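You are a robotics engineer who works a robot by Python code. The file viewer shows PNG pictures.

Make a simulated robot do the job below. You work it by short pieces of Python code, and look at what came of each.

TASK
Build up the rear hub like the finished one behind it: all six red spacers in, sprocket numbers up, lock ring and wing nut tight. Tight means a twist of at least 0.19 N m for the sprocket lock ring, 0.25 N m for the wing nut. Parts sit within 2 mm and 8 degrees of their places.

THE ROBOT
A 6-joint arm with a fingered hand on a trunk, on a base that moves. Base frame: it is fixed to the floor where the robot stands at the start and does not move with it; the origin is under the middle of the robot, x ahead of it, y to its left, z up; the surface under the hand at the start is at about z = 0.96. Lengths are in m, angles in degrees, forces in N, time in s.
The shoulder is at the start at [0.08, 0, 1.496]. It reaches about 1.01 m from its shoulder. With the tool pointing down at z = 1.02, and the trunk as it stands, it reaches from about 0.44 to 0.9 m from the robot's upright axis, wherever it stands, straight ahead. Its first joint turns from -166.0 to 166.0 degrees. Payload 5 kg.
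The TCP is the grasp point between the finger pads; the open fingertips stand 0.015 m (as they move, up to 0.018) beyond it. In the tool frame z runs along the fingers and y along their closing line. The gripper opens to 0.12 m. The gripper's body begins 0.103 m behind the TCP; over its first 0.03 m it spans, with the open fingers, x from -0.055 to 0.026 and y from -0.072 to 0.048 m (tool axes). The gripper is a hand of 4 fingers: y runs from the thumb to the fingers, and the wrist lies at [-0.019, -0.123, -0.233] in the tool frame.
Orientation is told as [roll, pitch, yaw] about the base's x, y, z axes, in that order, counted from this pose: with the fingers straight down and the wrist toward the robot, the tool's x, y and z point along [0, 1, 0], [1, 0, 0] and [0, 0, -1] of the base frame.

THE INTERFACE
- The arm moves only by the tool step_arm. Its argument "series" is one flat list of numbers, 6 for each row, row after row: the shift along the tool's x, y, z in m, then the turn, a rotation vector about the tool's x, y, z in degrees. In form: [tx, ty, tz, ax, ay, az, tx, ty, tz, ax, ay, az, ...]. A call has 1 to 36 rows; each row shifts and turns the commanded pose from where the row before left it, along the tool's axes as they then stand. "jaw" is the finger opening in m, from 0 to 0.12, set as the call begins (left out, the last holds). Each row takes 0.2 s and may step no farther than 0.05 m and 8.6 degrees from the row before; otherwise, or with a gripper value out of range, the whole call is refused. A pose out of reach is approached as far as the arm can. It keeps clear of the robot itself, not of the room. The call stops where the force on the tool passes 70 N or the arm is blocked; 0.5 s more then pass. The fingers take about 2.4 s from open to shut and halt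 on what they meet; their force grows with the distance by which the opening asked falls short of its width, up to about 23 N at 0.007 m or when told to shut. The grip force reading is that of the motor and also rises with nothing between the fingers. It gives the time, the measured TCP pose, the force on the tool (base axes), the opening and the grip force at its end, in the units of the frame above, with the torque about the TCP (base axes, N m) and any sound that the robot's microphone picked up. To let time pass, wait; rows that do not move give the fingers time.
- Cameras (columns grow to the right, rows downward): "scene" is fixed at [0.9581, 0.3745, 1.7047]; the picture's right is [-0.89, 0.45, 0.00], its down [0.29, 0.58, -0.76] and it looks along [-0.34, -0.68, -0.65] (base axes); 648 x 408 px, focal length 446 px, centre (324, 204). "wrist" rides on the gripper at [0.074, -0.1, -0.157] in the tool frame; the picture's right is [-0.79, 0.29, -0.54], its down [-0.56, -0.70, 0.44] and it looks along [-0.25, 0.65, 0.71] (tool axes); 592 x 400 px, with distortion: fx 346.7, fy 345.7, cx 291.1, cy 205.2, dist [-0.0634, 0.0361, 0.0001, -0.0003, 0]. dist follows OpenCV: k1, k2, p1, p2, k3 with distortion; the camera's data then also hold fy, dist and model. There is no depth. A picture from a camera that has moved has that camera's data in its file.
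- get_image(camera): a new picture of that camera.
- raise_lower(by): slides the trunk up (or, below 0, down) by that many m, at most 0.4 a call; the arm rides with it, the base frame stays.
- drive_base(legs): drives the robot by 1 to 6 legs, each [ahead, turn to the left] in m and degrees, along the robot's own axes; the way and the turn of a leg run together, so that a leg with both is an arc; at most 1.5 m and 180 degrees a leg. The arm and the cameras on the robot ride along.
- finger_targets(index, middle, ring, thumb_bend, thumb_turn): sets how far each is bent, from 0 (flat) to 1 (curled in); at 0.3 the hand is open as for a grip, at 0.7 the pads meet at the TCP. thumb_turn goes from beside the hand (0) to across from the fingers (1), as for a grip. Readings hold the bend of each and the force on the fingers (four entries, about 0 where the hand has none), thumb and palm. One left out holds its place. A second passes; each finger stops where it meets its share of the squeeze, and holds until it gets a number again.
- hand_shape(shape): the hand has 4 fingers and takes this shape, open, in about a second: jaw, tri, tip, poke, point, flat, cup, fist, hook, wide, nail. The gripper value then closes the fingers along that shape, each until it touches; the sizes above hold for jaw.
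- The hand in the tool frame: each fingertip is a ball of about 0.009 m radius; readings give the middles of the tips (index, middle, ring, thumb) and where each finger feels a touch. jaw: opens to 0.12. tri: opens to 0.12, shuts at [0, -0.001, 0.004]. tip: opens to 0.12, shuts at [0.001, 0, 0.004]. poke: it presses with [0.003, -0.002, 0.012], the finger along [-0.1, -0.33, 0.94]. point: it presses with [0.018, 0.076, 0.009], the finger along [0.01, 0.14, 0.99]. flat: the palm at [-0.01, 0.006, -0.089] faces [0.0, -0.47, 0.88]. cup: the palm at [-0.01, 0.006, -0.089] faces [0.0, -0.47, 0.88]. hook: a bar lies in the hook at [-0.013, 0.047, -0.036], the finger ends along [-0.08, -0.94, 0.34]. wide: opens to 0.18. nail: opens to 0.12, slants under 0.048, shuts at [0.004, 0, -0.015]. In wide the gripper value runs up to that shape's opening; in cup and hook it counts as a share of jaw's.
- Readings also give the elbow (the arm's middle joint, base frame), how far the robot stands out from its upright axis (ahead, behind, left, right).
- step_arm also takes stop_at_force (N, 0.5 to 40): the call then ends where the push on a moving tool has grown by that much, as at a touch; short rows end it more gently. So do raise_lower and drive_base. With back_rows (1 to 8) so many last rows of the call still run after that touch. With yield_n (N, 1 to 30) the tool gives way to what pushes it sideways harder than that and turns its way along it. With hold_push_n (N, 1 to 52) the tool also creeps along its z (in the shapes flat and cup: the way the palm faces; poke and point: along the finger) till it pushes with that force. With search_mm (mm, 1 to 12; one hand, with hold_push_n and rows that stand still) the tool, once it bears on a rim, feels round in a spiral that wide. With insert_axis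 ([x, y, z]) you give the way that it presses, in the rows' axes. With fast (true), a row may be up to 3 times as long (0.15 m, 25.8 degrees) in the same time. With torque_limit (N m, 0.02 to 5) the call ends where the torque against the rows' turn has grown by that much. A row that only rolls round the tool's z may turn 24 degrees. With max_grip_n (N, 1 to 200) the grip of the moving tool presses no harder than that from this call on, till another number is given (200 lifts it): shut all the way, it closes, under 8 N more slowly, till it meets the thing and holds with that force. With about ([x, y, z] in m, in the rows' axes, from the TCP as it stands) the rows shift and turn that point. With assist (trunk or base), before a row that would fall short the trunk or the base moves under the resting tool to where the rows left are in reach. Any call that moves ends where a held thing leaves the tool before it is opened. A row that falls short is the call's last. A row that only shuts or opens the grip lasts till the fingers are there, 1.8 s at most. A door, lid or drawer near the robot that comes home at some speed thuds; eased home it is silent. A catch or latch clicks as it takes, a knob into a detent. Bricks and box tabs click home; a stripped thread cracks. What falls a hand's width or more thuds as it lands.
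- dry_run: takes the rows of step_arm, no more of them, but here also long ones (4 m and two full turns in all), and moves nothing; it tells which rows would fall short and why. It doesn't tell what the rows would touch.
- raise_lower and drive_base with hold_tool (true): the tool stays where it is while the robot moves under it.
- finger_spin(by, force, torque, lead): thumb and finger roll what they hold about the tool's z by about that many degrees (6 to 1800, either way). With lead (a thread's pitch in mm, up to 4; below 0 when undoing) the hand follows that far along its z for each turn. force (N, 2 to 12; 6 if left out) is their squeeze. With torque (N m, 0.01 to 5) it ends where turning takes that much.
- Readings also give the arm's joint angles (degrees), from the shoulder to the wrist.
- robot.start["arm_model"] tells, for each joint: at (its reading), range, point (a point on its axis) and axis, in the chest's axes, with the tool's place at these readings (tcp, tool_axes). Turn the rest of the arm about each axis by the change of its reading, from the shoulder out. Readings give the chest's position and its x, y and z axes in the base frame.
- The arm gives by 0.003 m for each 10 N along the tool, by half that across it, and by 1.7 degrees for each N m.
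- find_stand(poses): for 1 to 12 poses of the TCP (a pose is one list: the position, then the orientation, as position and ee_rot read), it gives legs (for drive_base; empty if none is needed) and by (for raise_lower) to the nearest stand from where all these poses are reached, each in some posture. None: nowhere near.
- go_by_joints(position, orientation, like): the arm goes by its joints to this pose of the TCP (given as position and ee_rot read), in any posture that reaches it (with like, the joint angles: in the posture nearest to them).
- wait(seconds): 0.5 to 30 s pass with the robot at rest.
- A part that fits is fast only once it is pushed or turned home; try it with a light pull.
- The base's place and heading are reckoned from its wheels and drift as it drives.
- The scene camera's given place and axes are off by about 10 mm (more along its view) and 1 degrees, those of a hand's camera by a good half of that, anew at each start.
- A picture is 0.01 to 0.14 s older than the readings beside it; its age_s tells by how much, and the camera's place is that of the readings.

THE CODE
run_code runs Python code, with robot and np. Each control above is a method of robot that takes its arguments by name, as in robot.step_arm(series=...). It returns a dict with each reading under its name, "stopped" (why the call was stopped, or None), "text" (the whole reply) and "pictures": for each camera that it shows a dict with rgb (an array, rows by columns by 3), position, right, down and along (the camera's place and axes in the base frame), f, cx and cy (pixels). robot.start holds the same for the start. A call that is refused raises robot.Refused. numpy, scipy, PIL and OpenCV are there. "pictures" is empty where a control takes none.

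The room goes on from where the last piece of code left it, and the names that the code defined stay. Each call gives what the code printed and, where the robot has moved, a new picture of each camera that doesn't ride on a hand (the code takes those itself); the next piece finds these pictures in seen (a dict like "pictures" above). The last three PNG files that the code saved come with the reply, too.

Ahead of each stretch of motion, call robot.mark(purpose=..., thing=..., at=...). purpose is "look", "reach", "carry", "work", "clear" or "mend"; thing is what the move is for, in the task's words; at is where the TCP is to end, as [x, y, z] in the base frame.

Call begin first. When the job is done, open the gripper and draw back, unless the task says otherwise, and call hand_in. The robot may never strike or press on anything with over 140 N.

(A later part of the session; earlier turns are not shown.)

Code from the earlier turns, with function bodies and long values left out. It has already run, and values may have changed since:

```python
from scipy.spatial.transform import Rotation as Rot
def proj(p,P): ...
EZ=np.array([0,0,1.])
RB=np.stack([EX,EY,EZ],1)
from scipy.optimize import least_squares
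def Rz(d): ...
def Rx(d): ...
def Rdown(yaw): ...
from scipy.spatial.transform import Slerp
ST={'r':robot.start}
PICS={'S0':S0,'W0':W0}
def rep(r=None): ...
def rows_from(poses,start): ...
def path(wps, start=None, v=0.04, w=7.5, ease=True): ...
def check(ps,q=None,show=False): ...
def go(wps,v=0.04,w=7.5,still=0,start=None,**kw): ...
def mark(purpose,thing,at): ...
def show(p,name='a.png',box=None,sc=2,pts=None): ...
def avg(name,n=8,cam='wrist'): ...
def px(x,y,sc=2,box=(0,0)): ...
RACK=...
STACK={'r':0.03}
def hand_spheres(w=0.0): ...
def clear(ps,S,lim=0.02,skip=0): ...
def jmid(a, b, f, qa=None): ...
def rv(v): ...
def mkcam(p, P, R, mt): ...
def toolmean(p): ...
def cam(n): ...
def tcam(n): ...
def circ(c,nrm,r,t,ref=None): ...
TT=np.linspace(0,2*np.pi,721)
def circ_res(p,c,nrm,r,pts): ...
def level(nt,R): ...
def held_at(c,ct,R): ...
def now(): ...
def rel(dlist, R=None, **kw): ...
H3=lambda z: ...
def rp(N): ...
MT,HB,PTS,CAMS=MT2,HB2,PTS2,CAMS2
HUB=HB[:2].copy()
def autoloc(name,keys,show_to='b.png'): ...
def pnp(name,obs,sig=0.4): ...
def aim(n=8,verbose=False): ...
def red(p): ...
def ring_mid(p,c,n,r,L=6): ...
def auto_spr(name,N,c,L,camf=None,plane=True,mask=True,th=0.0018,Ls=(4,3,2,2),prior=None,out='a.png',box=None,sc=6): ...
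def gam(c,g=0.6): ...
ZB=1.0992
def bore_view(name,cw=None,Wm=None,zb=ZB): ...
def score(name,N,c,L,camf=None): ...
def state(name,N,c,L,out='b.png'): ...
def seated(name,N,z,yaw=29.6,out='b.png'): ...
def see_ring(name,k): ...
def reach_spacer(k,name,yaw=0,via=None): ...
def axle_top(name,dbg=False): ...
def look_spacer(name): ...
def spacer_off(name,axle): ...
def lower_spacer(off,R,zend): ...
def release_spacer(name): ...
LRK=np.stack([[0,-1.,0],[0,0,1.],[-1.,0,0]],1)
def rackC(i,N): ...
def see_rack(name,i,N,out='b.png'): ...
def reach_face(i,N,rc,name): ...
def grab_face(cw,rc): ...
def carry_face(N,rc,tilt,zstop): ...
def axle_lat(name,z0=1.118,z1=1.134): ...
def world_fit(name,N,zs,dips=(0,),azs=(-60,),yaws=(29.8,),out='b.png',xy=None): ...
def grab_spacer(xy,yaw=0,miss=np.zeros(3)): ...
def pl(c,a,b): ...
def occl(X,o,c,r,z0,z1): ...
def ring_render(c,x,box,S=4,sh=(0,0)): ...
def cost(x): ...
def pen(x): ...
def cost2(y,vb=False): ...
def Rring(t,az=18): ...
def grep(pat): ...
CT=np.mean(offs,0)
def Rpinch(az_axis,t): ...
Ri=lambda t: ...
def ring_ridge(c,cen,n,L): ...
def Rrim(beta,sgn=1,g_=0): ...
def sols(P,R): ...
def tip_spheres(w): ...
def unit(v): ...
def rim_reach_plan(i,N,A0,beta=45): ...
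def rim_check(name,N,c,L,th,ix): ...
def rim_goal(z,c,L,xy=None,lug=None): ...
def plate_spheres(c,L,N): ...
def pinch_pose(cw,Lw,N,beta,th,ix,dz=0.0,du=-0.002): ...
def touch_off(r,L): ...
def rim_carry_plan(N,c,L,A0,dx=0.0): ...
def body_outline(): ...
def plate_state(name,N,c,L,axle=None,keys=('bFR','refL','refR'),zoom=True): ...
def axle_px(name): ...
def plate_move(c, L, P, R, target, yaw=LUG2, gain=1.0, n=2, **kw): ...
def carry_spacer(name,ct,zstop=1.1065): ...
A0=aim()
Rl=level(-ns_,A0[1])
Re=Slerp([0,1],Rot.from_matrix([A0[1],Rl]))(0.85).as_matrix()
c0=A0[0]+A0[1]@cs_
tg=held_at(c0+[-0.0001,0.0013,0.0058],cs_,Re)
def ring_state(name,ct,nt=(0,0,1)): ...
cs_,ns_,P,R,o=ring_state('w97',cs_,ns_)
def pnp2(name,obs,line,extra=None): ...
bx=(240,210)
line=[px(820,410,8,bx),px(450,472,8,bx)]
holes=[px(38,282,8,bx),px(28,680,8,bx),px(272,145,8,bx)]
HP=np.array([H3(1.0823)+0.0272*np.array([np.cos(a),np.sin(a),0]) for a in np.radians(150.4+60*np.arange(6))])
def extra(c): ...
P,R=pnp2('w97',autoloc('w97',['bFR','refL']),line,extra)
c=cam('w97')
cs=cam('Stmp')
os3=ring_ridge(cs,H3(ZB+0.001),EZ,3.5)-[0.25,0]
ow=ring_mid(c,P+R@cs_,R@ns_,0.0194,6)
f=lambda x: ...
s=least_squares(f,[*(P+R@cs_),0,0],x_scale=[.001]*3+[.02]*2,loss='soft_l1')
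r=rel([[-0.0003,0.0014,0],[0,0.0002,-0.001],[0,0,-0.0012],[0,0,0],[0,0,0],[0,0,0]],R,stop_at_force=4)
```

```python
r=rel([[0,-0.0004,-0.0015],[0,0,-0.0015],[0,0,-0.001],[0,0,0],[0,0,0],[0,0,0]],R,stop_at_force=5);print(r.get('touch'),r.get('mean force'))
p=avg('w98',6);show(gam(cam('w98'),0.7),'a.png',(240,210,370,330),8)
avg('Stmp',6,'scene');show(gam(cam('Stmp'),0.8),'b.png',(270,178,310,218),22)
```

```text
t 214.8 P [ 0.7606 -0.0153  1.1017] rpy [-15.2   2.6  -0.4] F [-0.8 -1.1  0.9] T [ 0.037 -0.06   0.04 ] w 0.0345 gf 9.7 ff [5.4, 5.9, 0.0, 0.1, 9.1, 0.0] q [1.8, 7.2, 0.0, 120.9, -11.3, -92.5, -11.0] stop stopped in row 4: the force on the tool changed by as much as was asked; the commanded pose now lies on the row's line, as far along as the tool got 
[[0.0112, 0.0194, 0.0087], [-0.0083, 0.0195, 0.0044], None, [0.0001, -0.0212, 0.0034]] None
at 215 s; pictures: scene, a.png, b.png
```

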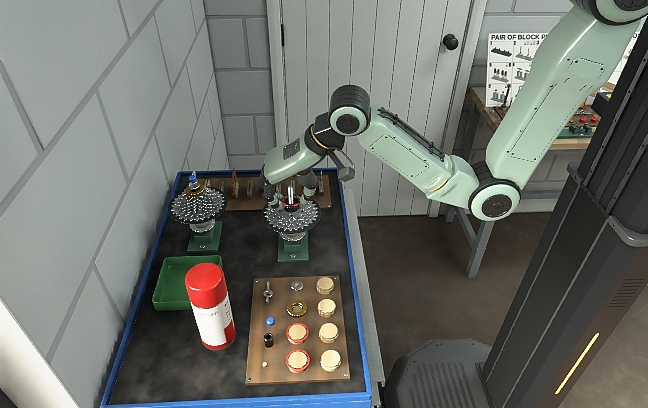

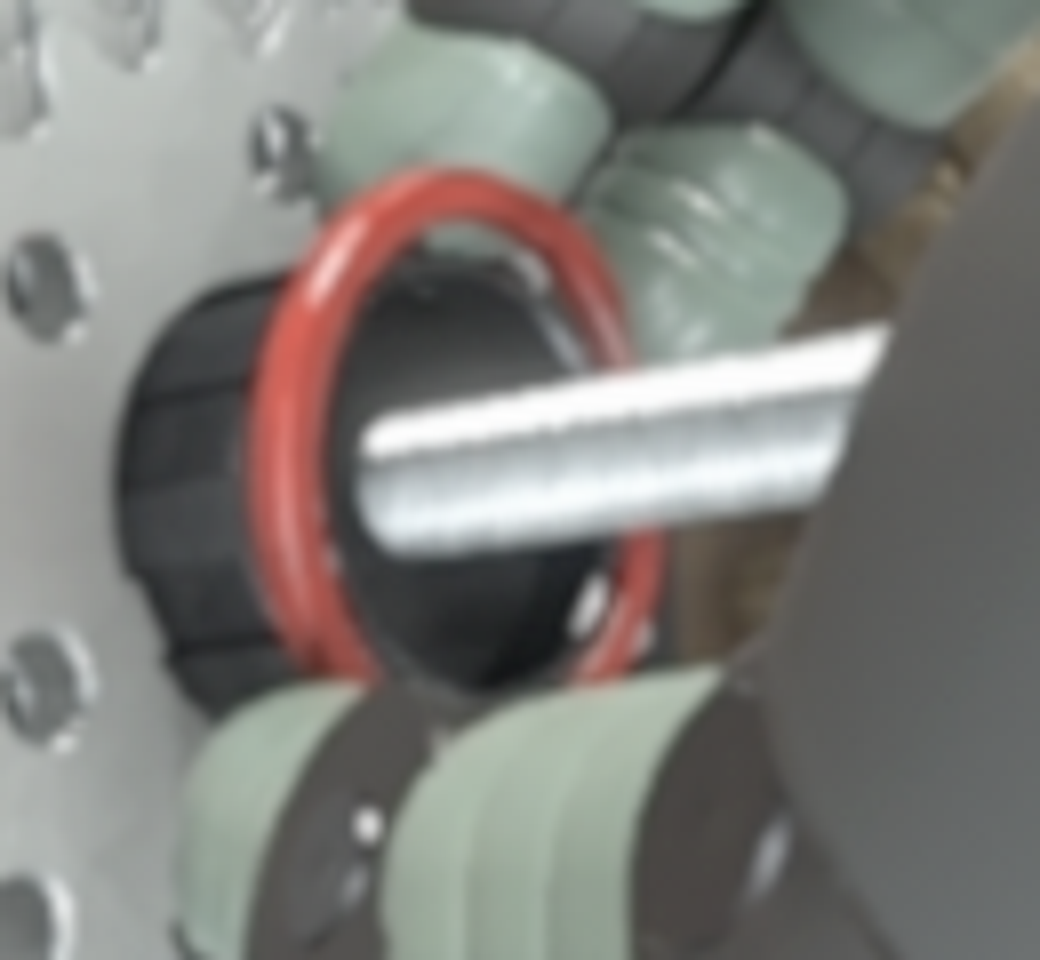

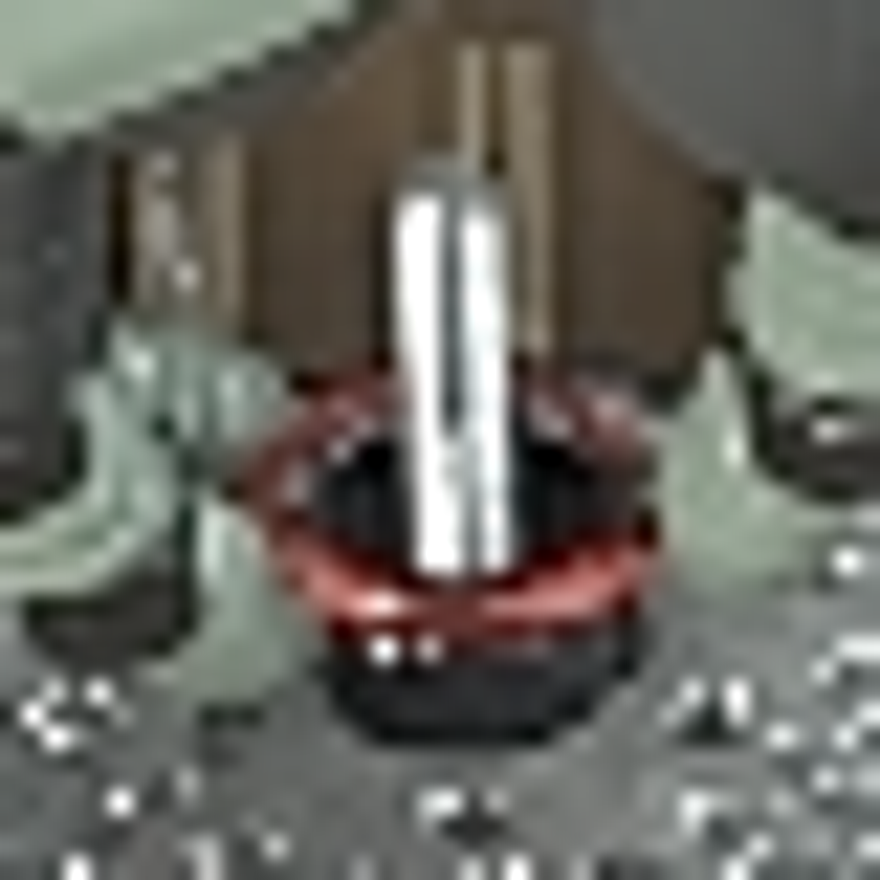

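```python
print(ST['r']['bend'],ST['r']['fingertips'])
r=rep(robot.finger_targets(index=0.53));print(r['fingertips'],r.get('touch'),r['bend'])
p=avg('w99',6);show(gam(cam('w99'),0.7),'a.png',(240,210,370,330),8)
avg('Stmp',6,'scene');show(gam(cam('Stmp'),0.8),'b.png',(270,178,310,218),22)
```

```text
[0.62, 0.6, 1.0, 0.57, 1.0] [[0.0098, 0.0221, 0.0038], [-0.0115, 0.0254, 0.0039], [-0.0328, -0.0052, -0.0783], [0.0007, -0.0277, 0.0028]]
t 215.7 P [ 0.7601 -0.017   1.1005] rpy [-15.3   2.8  -0.4] F [-2.5 -1.1  1.9] T [0.014 0.017 0.02 ] w 0.0398 gf 8.1 ff [1.4, 6.4, 0.0, 0.1, 8.5, 0.0] q [1.8, 7.2, 0.0, 120.9, -11.4, -92.6, -11.0] stop None 
[[0.0101, 0.027, 0.004], [-0.0115, 0.0254, 0.0039], [-0.0328, -0.0052, -0.0783], [0.0012, -0.0271, 0.0027]] [[0.0151, 0.0256, 0.0126], [-0.0076, 0.0192, 0.0038], None, [-0.0002, -0.0202, 0.0029]] [0.59, 0.59, 1.0, 0.58, 1.0]
at 216 s; pictures: scene, a.png, b.png
```

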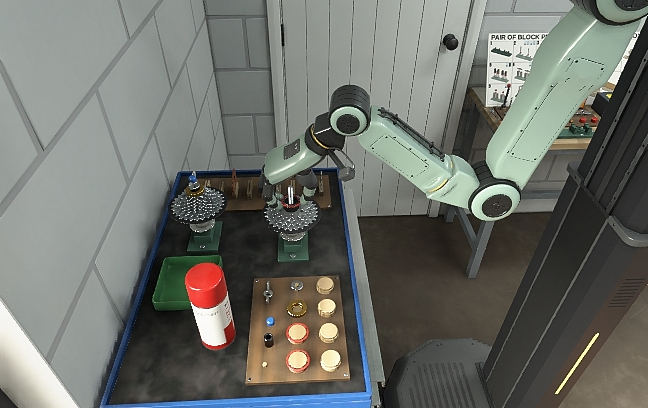

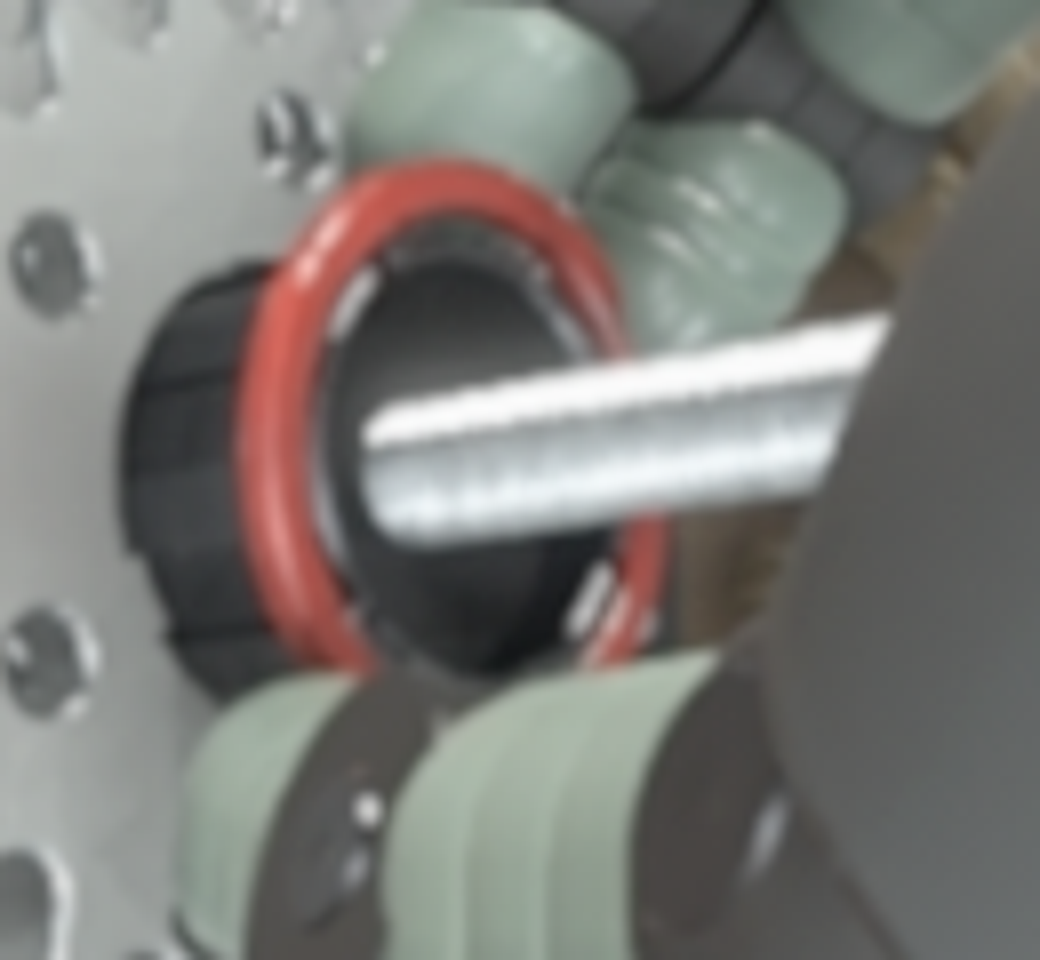

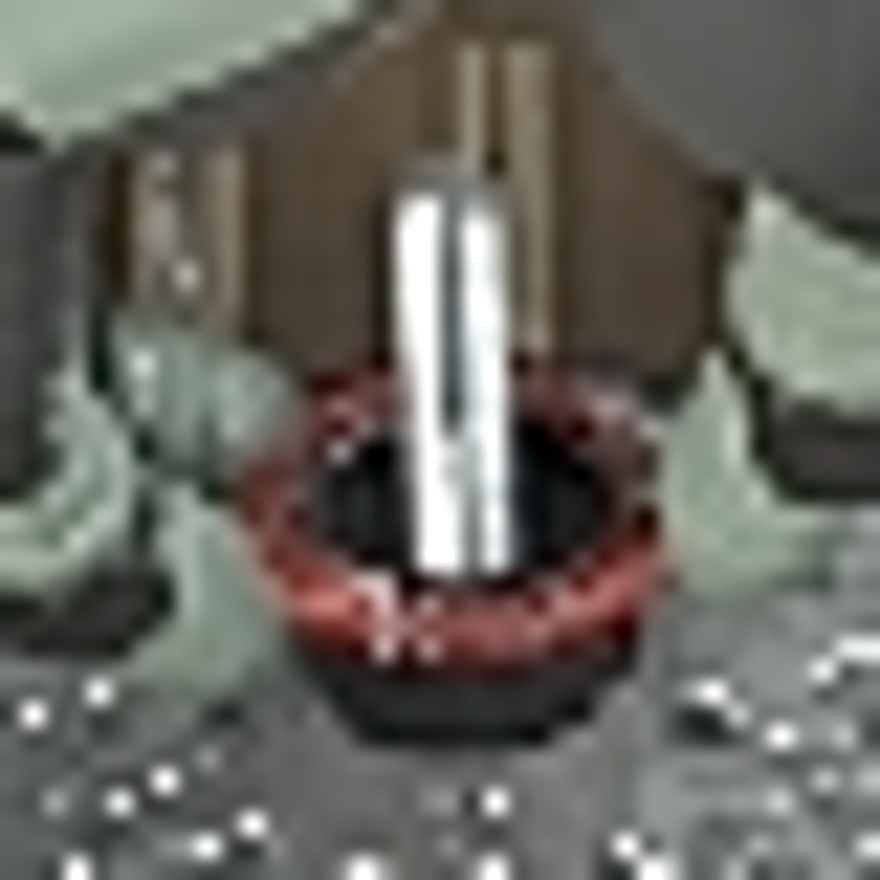

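```python
A0=aim();mark('clear','red spacer',H3(1.165))
ps=[(A0[0]+[0,0,0.001],A0[1]),(A0[0]+[0,0,0.002],A0[1]),(A0[0]+[0,0,0.004],A0[1])];ps+=path([(np.r_[HUB-[0.001,0.002],1.135],Rx(-5)@Rdown(3)),(np.r_[HUB-[0.002,0.004],1.164],Rdown(8))],ps[-1],v=0.022,w=7)
check(ps);clear(ps[3:],hand_spheres(0.05),0.02)
r=rep(robot.step_arm(series=rows_from(ps,A0),jaw=0.054,max_grip_n=200))
p=avg('w100',6);s=avg('S24',8,'scene')
show(gam(cam('w100'),0.9),'a.png',(100,190,330,400),4)
show(gam(cam('S24'),0.8),'b.png',(255,170,325,240),13)
```

```text
rows 7 margin [150.  73.  22. 150.  12. 157.] err 0.0 maxstep [5. 3. 2. 9. 4. 2.] end [  14.   13.  125.   14. -103.  -15.]
clear {'hub': (0.0103, 0)}
t 217.5 P [ 0.7616 -0.0196  1.1644] rpy [-0.1 -0.2  7.9] F [-0.  -1.   0.3] T [-0.004  0.009 -0.02 ] w 0.0544 gf 0.0 ff [0.0, 0.0, 0.1, 0.0, 0.0, 0.0] q [14.5, 13.0, 0.0, 125.5, 13.6, -103.1, -15.0] stop None
at 217 s; pictures: scene, a.png, b.png
```

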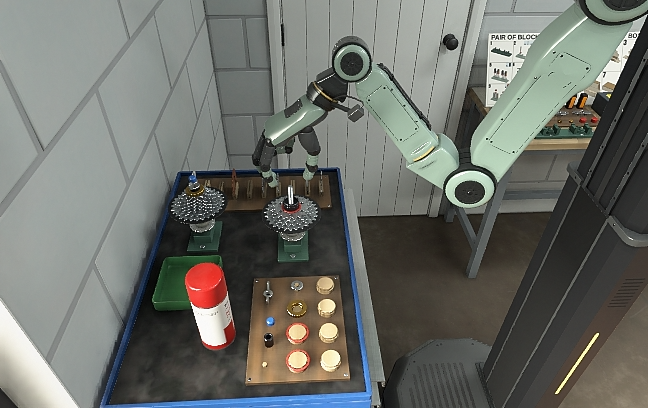

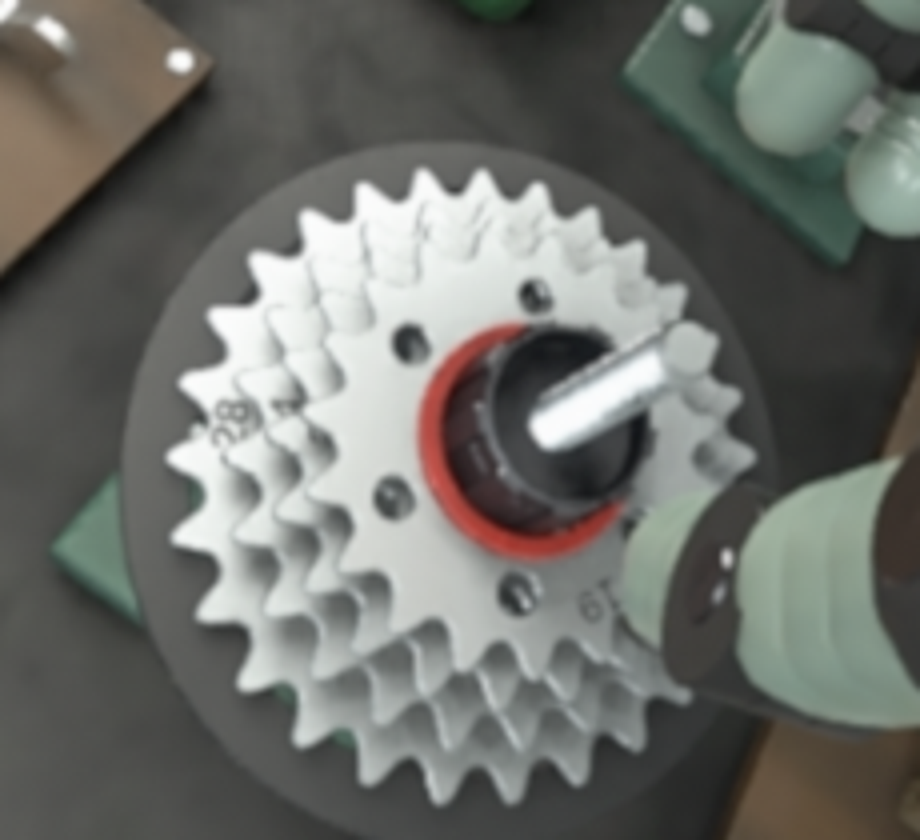

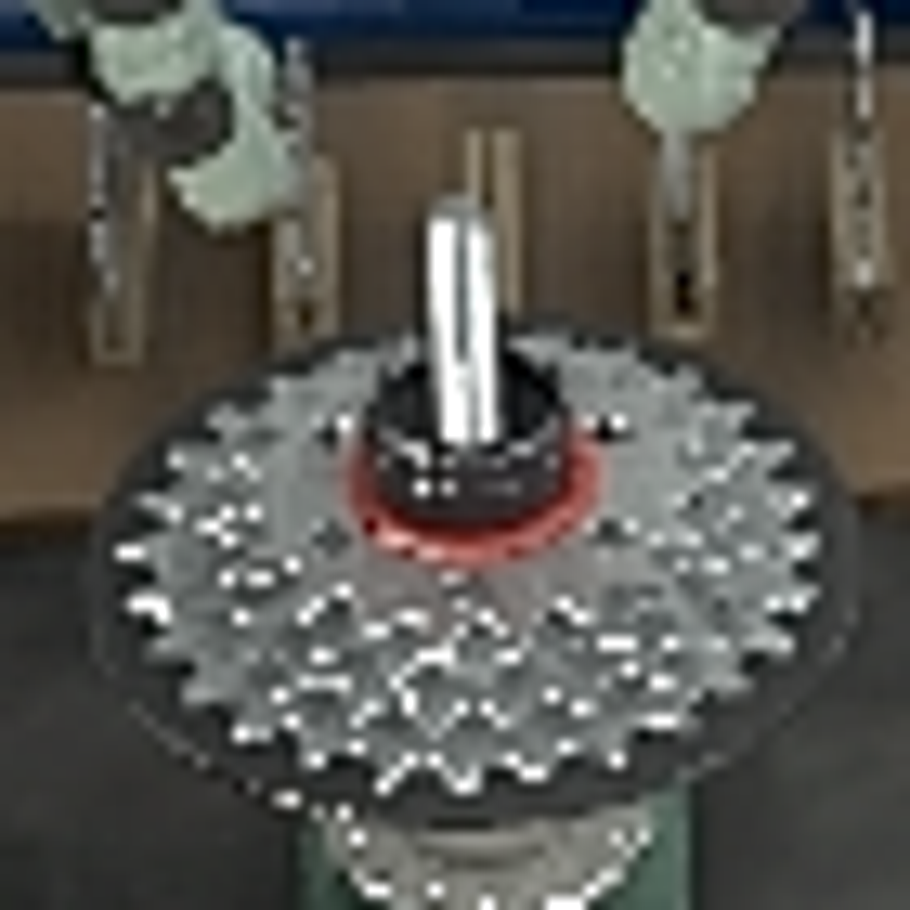

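```python
STACK['discs']=STACK['discs'][:4]+[(0.021,1.0854)]
def tips_at(N):
    h=rp(N)+0.004;return np.array([0.0,-h,0.004]),np.array([0.0002,h,0.005])
def rim_reach_plan(i,N,A0,beta=55):
    G=pinch_pose(rackC(i,N)+[0,0.001,0.0005],LRK,N,beta,*tips_at(N),dz=0.0075,du=0.0)
    end=(G[0]+[-0.004,0,0.016],G[1]);up=(G[0]+[-0.018,0.004,0.07],G[1]);Rm=jmid(A0,up,[0.3,0.68])
    d=up[0]-A0[0]
    wps=[(A0[0]+d*[0.3,0.3,0]+[0,0,0.002],Rm[0]),(A0[0]+d*[0.7,0.72,0.3],Rm[1]),up,end]
    ps=path(wps[:3],A0,v=0.04,w=8,ease=False);return ps+path([end],ps[-1],v=0.024),G
A0=aim()
for b in (50,55):
    ps,G=rim_reach_plan(4,17,A0,b);check(ps+[G]);clear(ps+[G],tip_spheres(0.072),0.035)
    print('camera',G[0]+G[1]@CT)
```

```text
rows 18 margin [119.  80.  23. 104.   7.  21.] err 0.0 maxstep [ 3.  2.  7.  4.  3. 13.] end [  44.   25.   66.   60.  -90. -151.]
clear {'table': (0.0245, 17), 's1': (0.0336, 17), 's3': (0.0092, 17), 's4': (-0.0009, 17)}
camera [ 0.6622 -0.3163  1.0499]
rows 18 margin [118.  80.  23. 100.   8.  15.] err 0.0 maxstep [ 3.  2.  7.  4.  3. 13.] end [  45.   23.   66.   63.  -88. -157.]
clear {'table': (0.0243, 17), 's0': (0.0307, 17), 's1': (0.025, 17), 's3': (0.0068, 17), 's4': (-0.0009, 17)}
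camera [ 0.6588 -0.3163  1.0349]
at 217 s; pictures: scene
```

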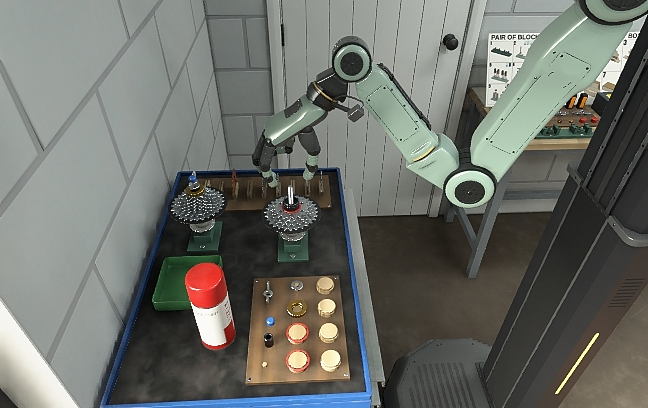

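```python
def rim_reach(i,N,name,beta=50):
    A0=aim();ps,G=rim_reach_plan(i,N,A0,beta);assert check(ps+[G]);clear(ps+[G],tip_spheres(2*rp(N)+0.003),0.02)
    mark('reach','%d-tooth sprocket'%N,G[0])
    ST['r']=robot.hand_shape(shape='tip')
    r=rep(robot.step_arm(series=rows_from(ps,A0)+[0.]*6,jaw=round(2*rp(N)+0.004,4)));print(r['fingertips'])
    p=avg(name,6);P,R=toolmean(p);print('miss',P-ps[-1][0]);show(gam(p,0.8),'c.png',None,2)
    cw,Lw=see_rack(name,i,N);return cw,Lw,P,R
cw,Lw,P,R=rim_reach(4,17,'w101')
```

```text
rows 18 margin [119.  80.  23. 104.   7.  21.] err 0.0 maxstep [ 3.  2.  7.  4.  3. 13.] end [  44.   25.   66.   60.  -90. -151.]
clear {'s3': (0.0092, 17), 's4': (-0.0009, 17)}
t 222.6 P [ 0.8246 -0.2119  1.0226] rpy [-49.9  -0.7  90.6] F [0.2 1.  0.3] T [ 0.012 -0.027 -0.01 ] w 0.0738 gf 0.1 ff [0.0, 0.0, 0.1, 0.0, 0.1, 0.0] q [44.2, 24.2, 0.0, 69.8, 59.6, -91.7, -148.9] stop None 
[[-0.0005, 0.046, 0.0055], [-0.0111, -0.0038, -0.0547], [-0.0334, -0.0068, -0.0648], [-0.0001, -0.0466, 0.0036]]
miss [-0.0016  0.0013 -0.0004]
fit c [ 0.8405 -0.213   1.0027] rot [ 0.8  1.1 -0.5] n 200 med 0.33
rack 4 17 [ 0.8405 -0.213   1.0027] [ 0.0013  0.0007 -0.0003] axes [ 0.8  1.1 -0.5]
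at 223 s; pictures: scene, c.png, b.png
```

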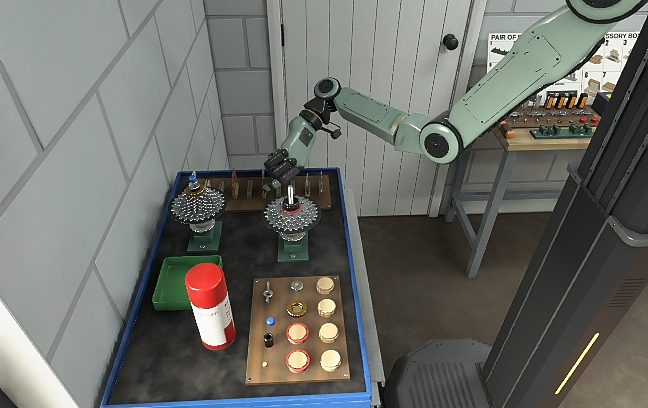

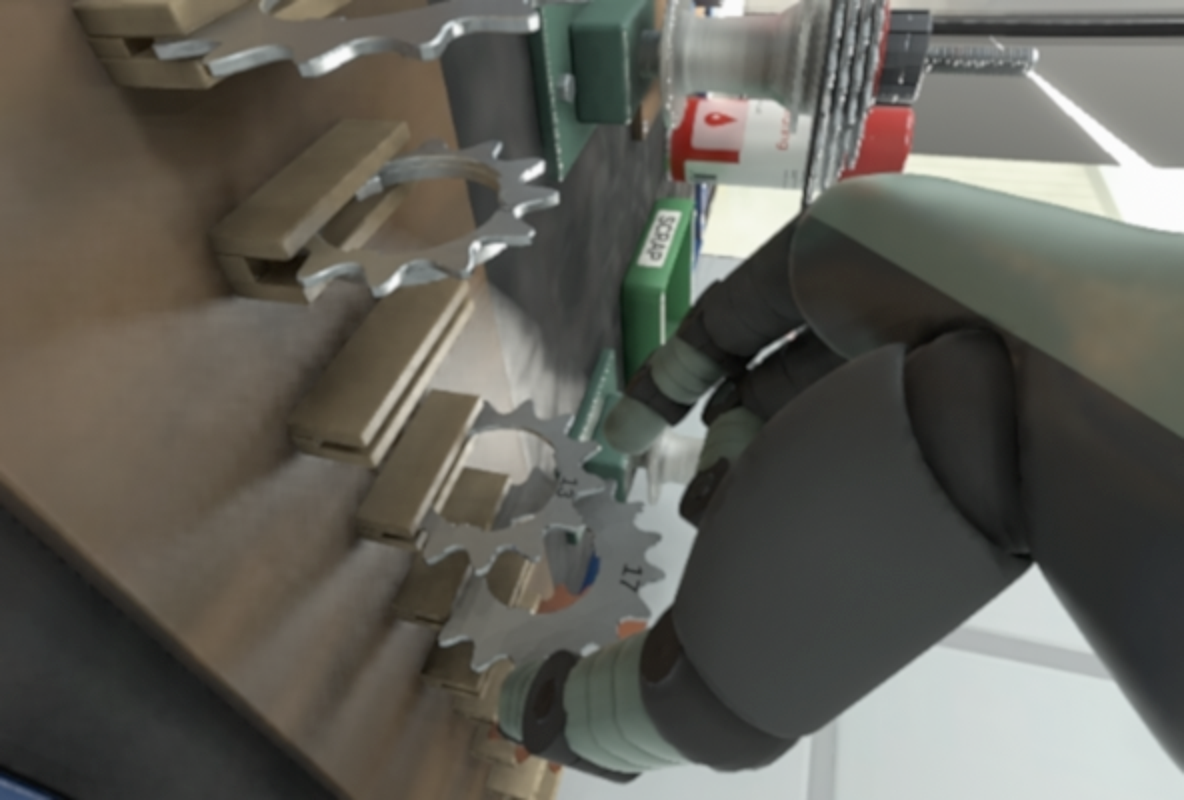

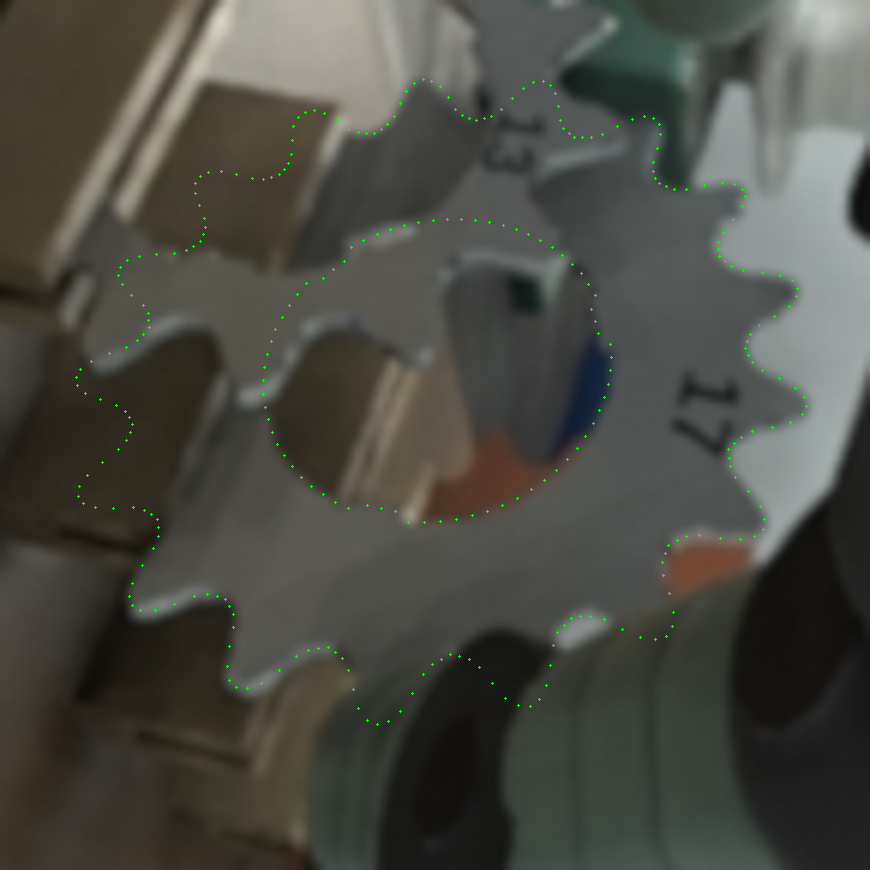

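```python
def rim_approach(N,cw,P,name,beta=50,dz=0.0075,du=0.0):
    A0=aim();miss=P-A0[0];th,ix=tips_at(N);G=pinch_pose(cw,LRK,N,beta,th,ix,dz=dz,du=du)
    r=go([(G[0]-0.3*miss,G[1])],v=0.008,start=A0,still=1)
    return rim_see(name,N,cw,LRK)
def rim_see(name,N,c,L,out='b.png'):
    p=avg(name,6);P,R=toolmean(p);T=np.array(ST['r']['fingertips'])
    ct_,Lt=auto_spr(name,N,R.T@(c-P),R.T@L,plane=False,Ls=(4,3,2,2),out=out)
    for nm,t in(('thumb',T[3]),('index',T[0])):
        l=Lt.T@(t-ct_);print(nm,'beyond rim %.1f  up %.1f  off-plane %.1f'%((np.hypot(*l[:2])-rp(N))*1000,l[1]*1000,(l[2]+0.0009)*1000))
    print('plate',P+R@ct_,np.degrees(Rot.from_matrix(LRK.T@R@Lt).as_rotvec()).round(1));return ct_,Lt,P,R
ct_,Lt,P,R=rim_approach(17,cw,P,'w102')
```

```text
rows 4 margin [120.  90.  63. 104.  24.  20.] err 0.0 maxstep [0. 0. 1. 0. 1. 1.] end [  44.   25.   65.   60.  -89. -152.]
t 223.6 P [ 0.8314 -0.2127  1.0047] rpy [-49.9  -0.7  90.6] F [-0.6  0.5  0.1] T [-0.017  0.014  0.01 ] w 0.0738 gf 0.0 ff [0.0, 0.0, 0.0, 0.0, 0.0, 0.0] q [43.8, 25.5, 0.0, 64.9, 59.6, -89.6, -151.9] stop None 
fit c [-0.0028 -0.0014  0.0055] rot [-1.9 -1.5  1.4] n 137 med 0.64
thumb beyond rim 10.7  up -2.6  off-plane 2.3
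index beyond rim 12.8  up -0.1  off-plane 4.1
plate [ 0.8367 -0.2136  1.0036] [-1.9 -1.5  1.4]
at 224 s; pictures: scene, b.png
```

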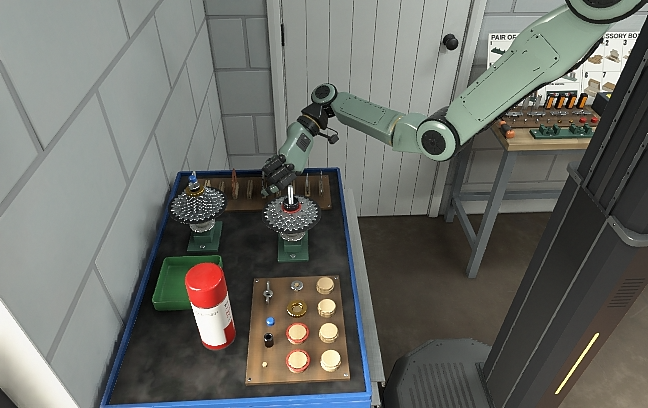

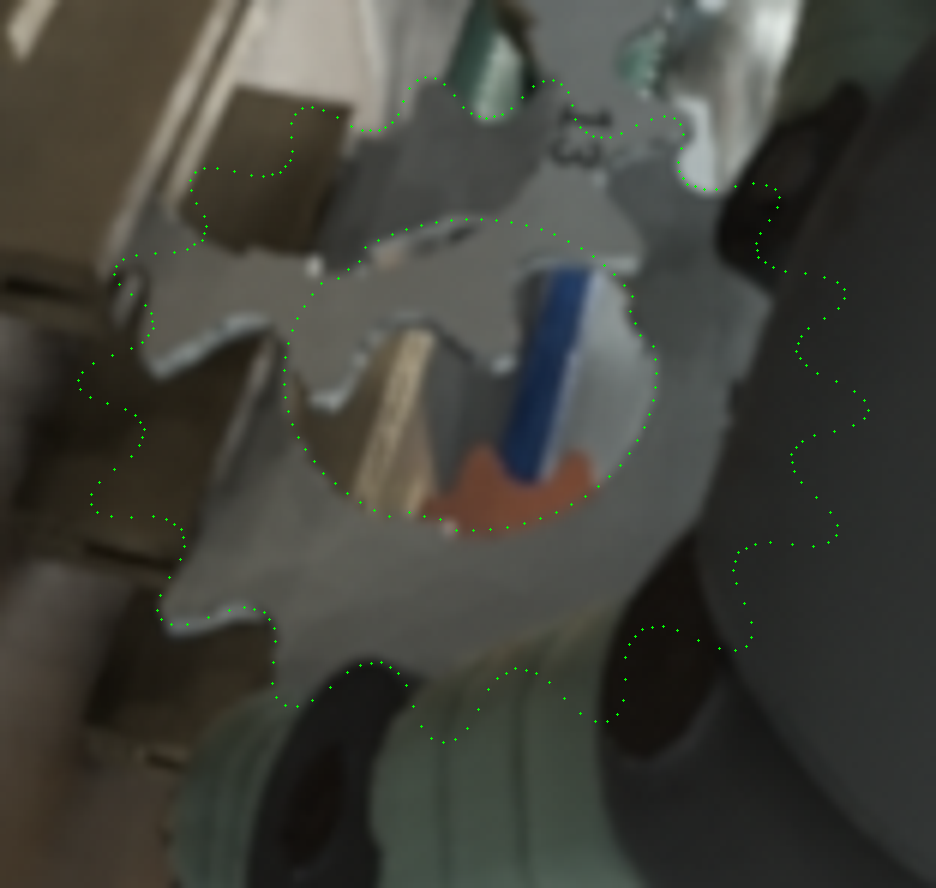

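```python
r=rep(robot.step_arm(series=[0.]*30,jaw=0.0,max_grip_n=9));print(r['fingertips'],r.get('touch'),RB.T@r['mean force']);touch_off(r,R.T@LRK)
```

```text
t 225.3 P [ 0.8284 -0.2135  1.0058] rpy [-49.8  -0.8  90.7] F [-5.6  0.6  0.6] T [0.031 0.003 0.08 ] w 0.0504 gf 8.8 ff [7.7, 0.0, 0.0, 0.0, 5.1, 0.1] q [43.9, 25.2, 0.0, 65.3, 59.5, -89.9, -151.6] stop None 
[[0.0006, 0.0338, 0.005], [-0.0123, -0.0032, -0.0652], [-0.0335, -0.0055, -0.0737], [0.002, -0.0334, 0.0032]] [[-0.0043, 0.0341, 0.0125], None, None, [-0.0034, -0.0344, 0.0126]] [-2.5926 -0.0897  0.15  ]
thumb ball - touch in plate axes [-0.9  1.9 10.7]
index ball - touch in plate axes [0.4 1.1 8.9]
at 225 s; pictures: scene
```

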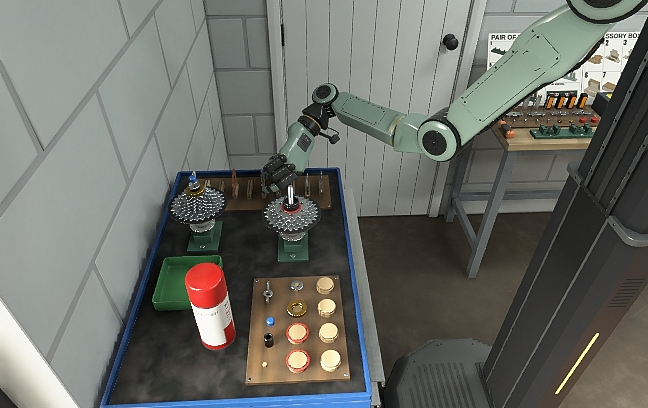

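```python
mark('carry','17-tooth sprocket',H3(1.10))
r=rel([[-0.002,0,0.0002],[-0.0018,0,0.0003],[0,0,0.002],[0,0,0.004],[0,0,0],[0,0,0]],R);print(r['fingertips'],r.get('touch'),RB.T@r['mean force']);touch_off(r,R.T@LRK)
P,R=now();ct_,Lt,P,R=rim_see('w103',17,P+R@np.array([-0.006,0,0.012]),LRK);print(ct_)
```

```text
t 226.7 P [ 0.8276 -0.2129  1.0133] rpy [-50.   -0.7  90.6] F [1.1 0.5 0.2] T [-0.001 -0.022  0.   ] w 0.0482 gf 9.1 ff [9.0, 0.0, 0.1, 0.0, 7.0, 0.1] q [44.0, 24.9, 0.0, 67.0, 59.5, -90.5, -150.6] stop None 
[[0.0009, 0.0333, 0.0058], [-0.0124, -0.0033, -0.069], [-0.0328, -0.0055, -0.0767], [0.0009, -0.033, 0.0033]] [[-0.0036, 0.0348, 0.0129], None, None, [-0.0039, -0.0354, 0.0125]] [ 0.4719 -0.055  -0.72  ]
thumb ball - touch in plate axes [-2.3  2.3 10.2]
index ball - touch in plate axes [1.6 1.1 8.3]
fit c [-0.0069 -0.0011  0.0096] rot [-4.3 -0.5  3.9] n 121 med 0.36
thumb beyond rim -2.3  up -5.2  off-plane 9.8
index beyond rim -0.1  up -1.4  off-plane 9.4
plate [ 0.8387 -0.2139  1.0118] [-4.3 -0.5  3.9]
[-0.0069 -0.0011  0.0096]
at 227 s; pictures: scene, b.png
```

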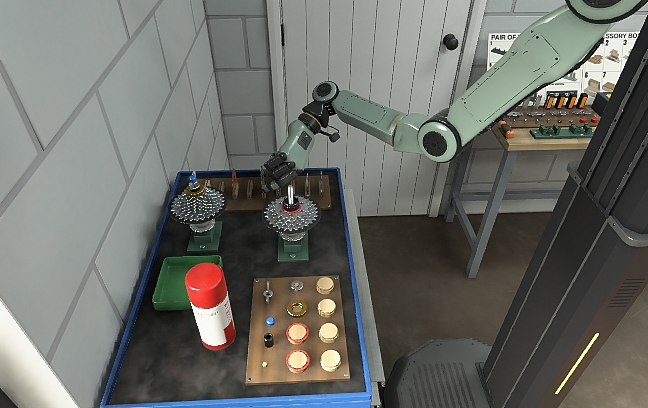

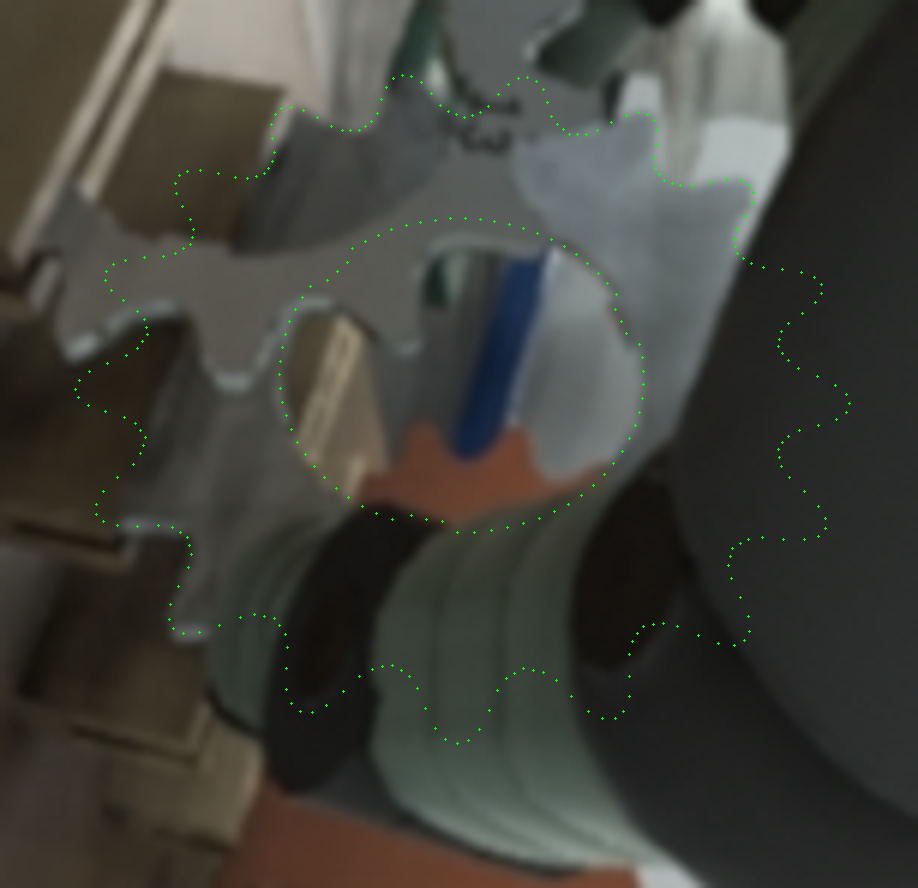

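```python
def rim_carry(i,N,c,L,name):
    RACK.pop(i,None);A0=aim();P,R=A0;cw_=P+R@c;up=(P+[0,0,0.06],R);end=rim_goal(1.152,c,L,xy=HUB+[0.0005,0]);Rm=jmid(up,end,[0.1,0.48,0.85])
    hx=lambda f:cw_[0]+(HUB[0]-cw_[0])*f
    wps=[(P+[0,0,0.022],R),held_at([hx(0.03),-0.205,cw_[2]+0.07],c,Rm[0]),held_at([hx(0.5),-0.145,1.143],c,Rm[1]),held_at([hx(0.9),-0.06,1.166],c,Rm[2]),end]
    ps=[(P+[0,0,0.006],R)];ps+=path(wps,ps[-1],v=0.032,w=7.5)
    assert check(ps);clear(ps,tip_spheres(2*rp(N)-0.018),0.02);clear(ps,plate_spheres(c,L,N),0.02,2)
    mark('carry','%d-tooth sprocket'%N,ps[-1][0]-[0,0,0.055])
    r=rep(robot.step_arm(series=rows_from(ps,A0)+[0.]*6));print(r['fingertips'],r.get('touch'))
    p=avg(name,6);one=score(name,N,c,L)
    best=max(((one(c+d,L@Rx(a)@Rz(g_)),a,g_,d) for a in range(-16,13,4) for g_ in (-6,-3,0,3,6) for d in [np.array([dx,dy,0.]) for dx in(-0.002,0,0.002) for dy in (-0.002,0,0.002)]),key=lambda t:t[0])
    c2,L2=auto_spr(name,N,c+best[3],L@Rx(best[1])@Rz(best[2]),plane=False,Ls=(4,3,2,2),out='b.png')
    obs=autoloc(name,['bFR']);obs['axle']=axle_px(name);P,R=pnp(name,obs);W_=R@L2;print((P+R@c2-H3(ZB))*1000,np.degrees(np.arctan2(W_[1,0],W_[0,0])),W_[:,2]);return c2,L2,P,R
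c2,L2,P,R=rim_carry(4,17,np.array([-0.0078,-0.0012,0.0115]),Lt@Rx(-5),'w104')
```

```text
rows 22 margin [120.  67.  15. 104.  14.  22.] err 0.0 maxstep [ 3.  3.  7.  4.  4. 13.] end [ 17.   1. 132.  12. -86.  32.]
clear {'s3': (0.013, 0)}
clear {'hub': (0.0141, 20)}
t 231.6 P [ 0.7642 -0.0146  1.1662] rpy [ 30.8  -1.7 -34.6] F [ 0.7  0.1 -0.5] T [ 0.014  0.017 -0.01 ] w 0.0466 gf 9.0 ff [7.6, 0.0, 0.0, 0.0, 7.3, 0.0] q [16.9, 1.4, 0.0, 131.3, 11.6, -85.6, 32.1] stop None 
[[0.0005, 0.0321, 0.0052], [-0.0124, -0.0033, -0.069], [-0.0328, -0.0055, -0.0767], [0.0006, -0.0331, 0.0029]] [[-0.0043, 0.0328, 0.0129], None, None, [-0.0009, -0.0374, 0.0153]]
fit c [-0.0078 -0.0016  0.0116] rot [ 1.4  1.7 -1.5] n 170 med 0.27
pnp ['bFR', 'axle'] [ 0.2  2.  -0.6 -1.1  0.8 -0.1] [ 1.4  0.6 -1.9 -0.1]
[ 2.0871  0.2311 52.1628] 148.23896034885487 [-0.0473 -0.0238  0.9986]
at 232 s; pictures: scene, b.png
```

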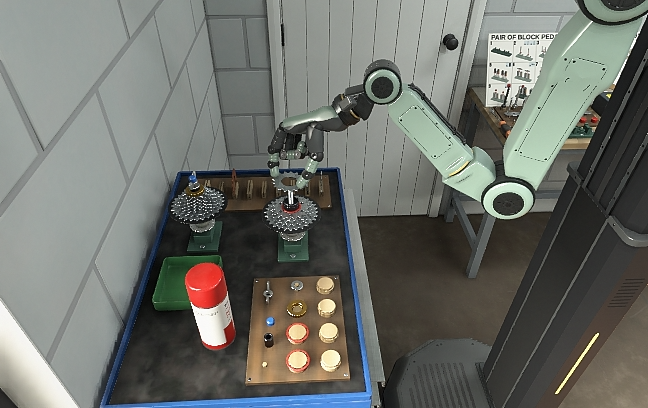

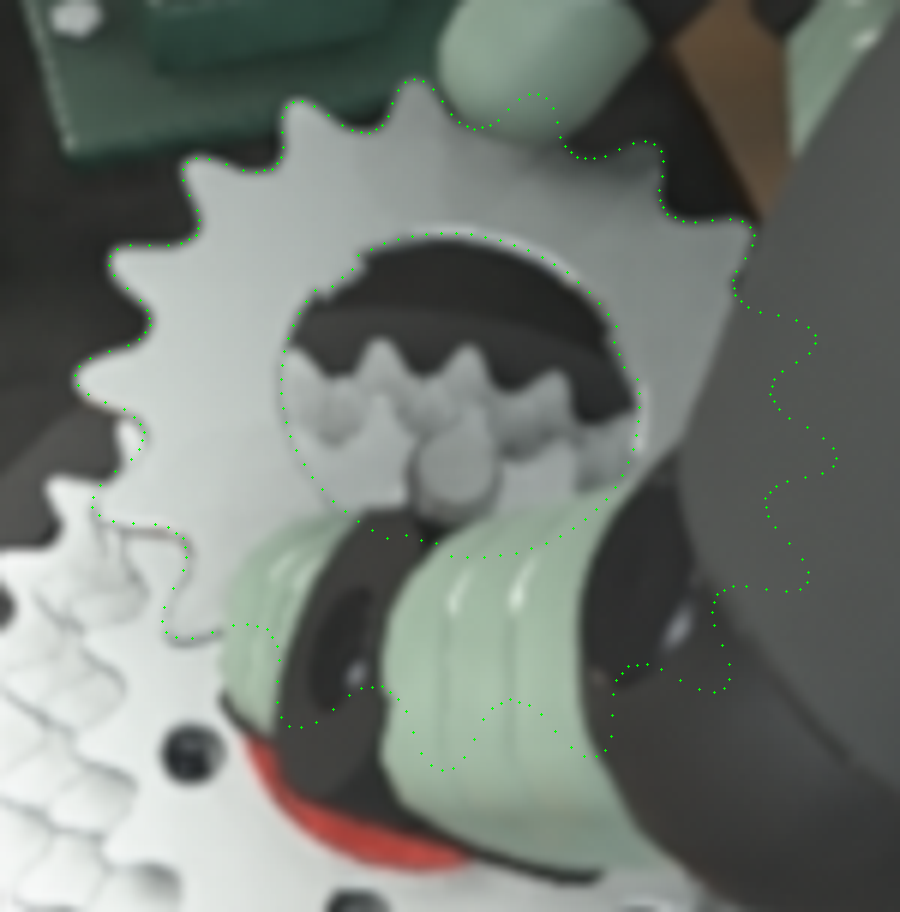

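```python
def rim_down(N,c,L,P,R,name,z=ZB+0.006):
    A0=aim();miss=P-A0[0];print('miss',miss*1000)
    xy=HUB+[0.0006,-0.0003]-np.array([0.0002,0.0011])
    ps=path([rim_goal(1.135,c,L,xy=xy,lug=150.2),rim_goal(z+0.004,c,L,xy=xy,lug=150.2)],A0,v=0.016,w=4);ps+=path([rim_goal(z,c,L,xy=xy,lug=150.2)],ps[-1],v=0.002);assert check(ps)
    r=rep(robot.step_arm(series=rows_from(ps,A0)+[0.]*6));print(r.get('touch'))
    return plate_state(name,N,c,L)
c2,L2,P,R,o,yaw=rim_down(17,c2,L2,P,R,'w105')
```

```text
miss [ 1.2731 -0.0228 -0.5339]
rows 8 margin [147.  66.  17. 153.  29. 141.] err 0.0 maxstep [0. 1. 2. 0. 3. 1.] end [ 17.  -0. 126.  11. -82.  28.]
t 233.5 P [ 0.7652 -0.0153  1.1195] rpy [ 27.9  -0.3 -32.8] F [-0.6 -0.1 -0.8] T [0. 0. 0.] w 0.0466 gf 9.3 ff [7.6, 0.1, 0.0, 0.0, 7.2, 0.0] q [16.5, -0.3, 0.0, 125.8, 11.1, -81.4, 28.5] stop None 
[[-0.0043, 0.0331, 0.0128], None, None, [-0.001, -0.0365, 0.0154]]
fit c [-0.0083 -0.0015  0.0117] rot [-1.3  0.7  0.8] n 168 med 0.34
pnp ['bFR', 'refL', 'refR', 'axle'] [-0.1  1.4 -0.4 -0.2  1.9 -0.2] [-0.4  0.6  1.6  0.6 -0.4  0.2 -0.7 -0.4]
offset [ 1.4 -1.6  5.5] yaw 150.8 normal [-0.019 -0.01   1.   ] F [-0.6 -0.1 -0.8]
at 234 s; pictures: scene, a.png
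```

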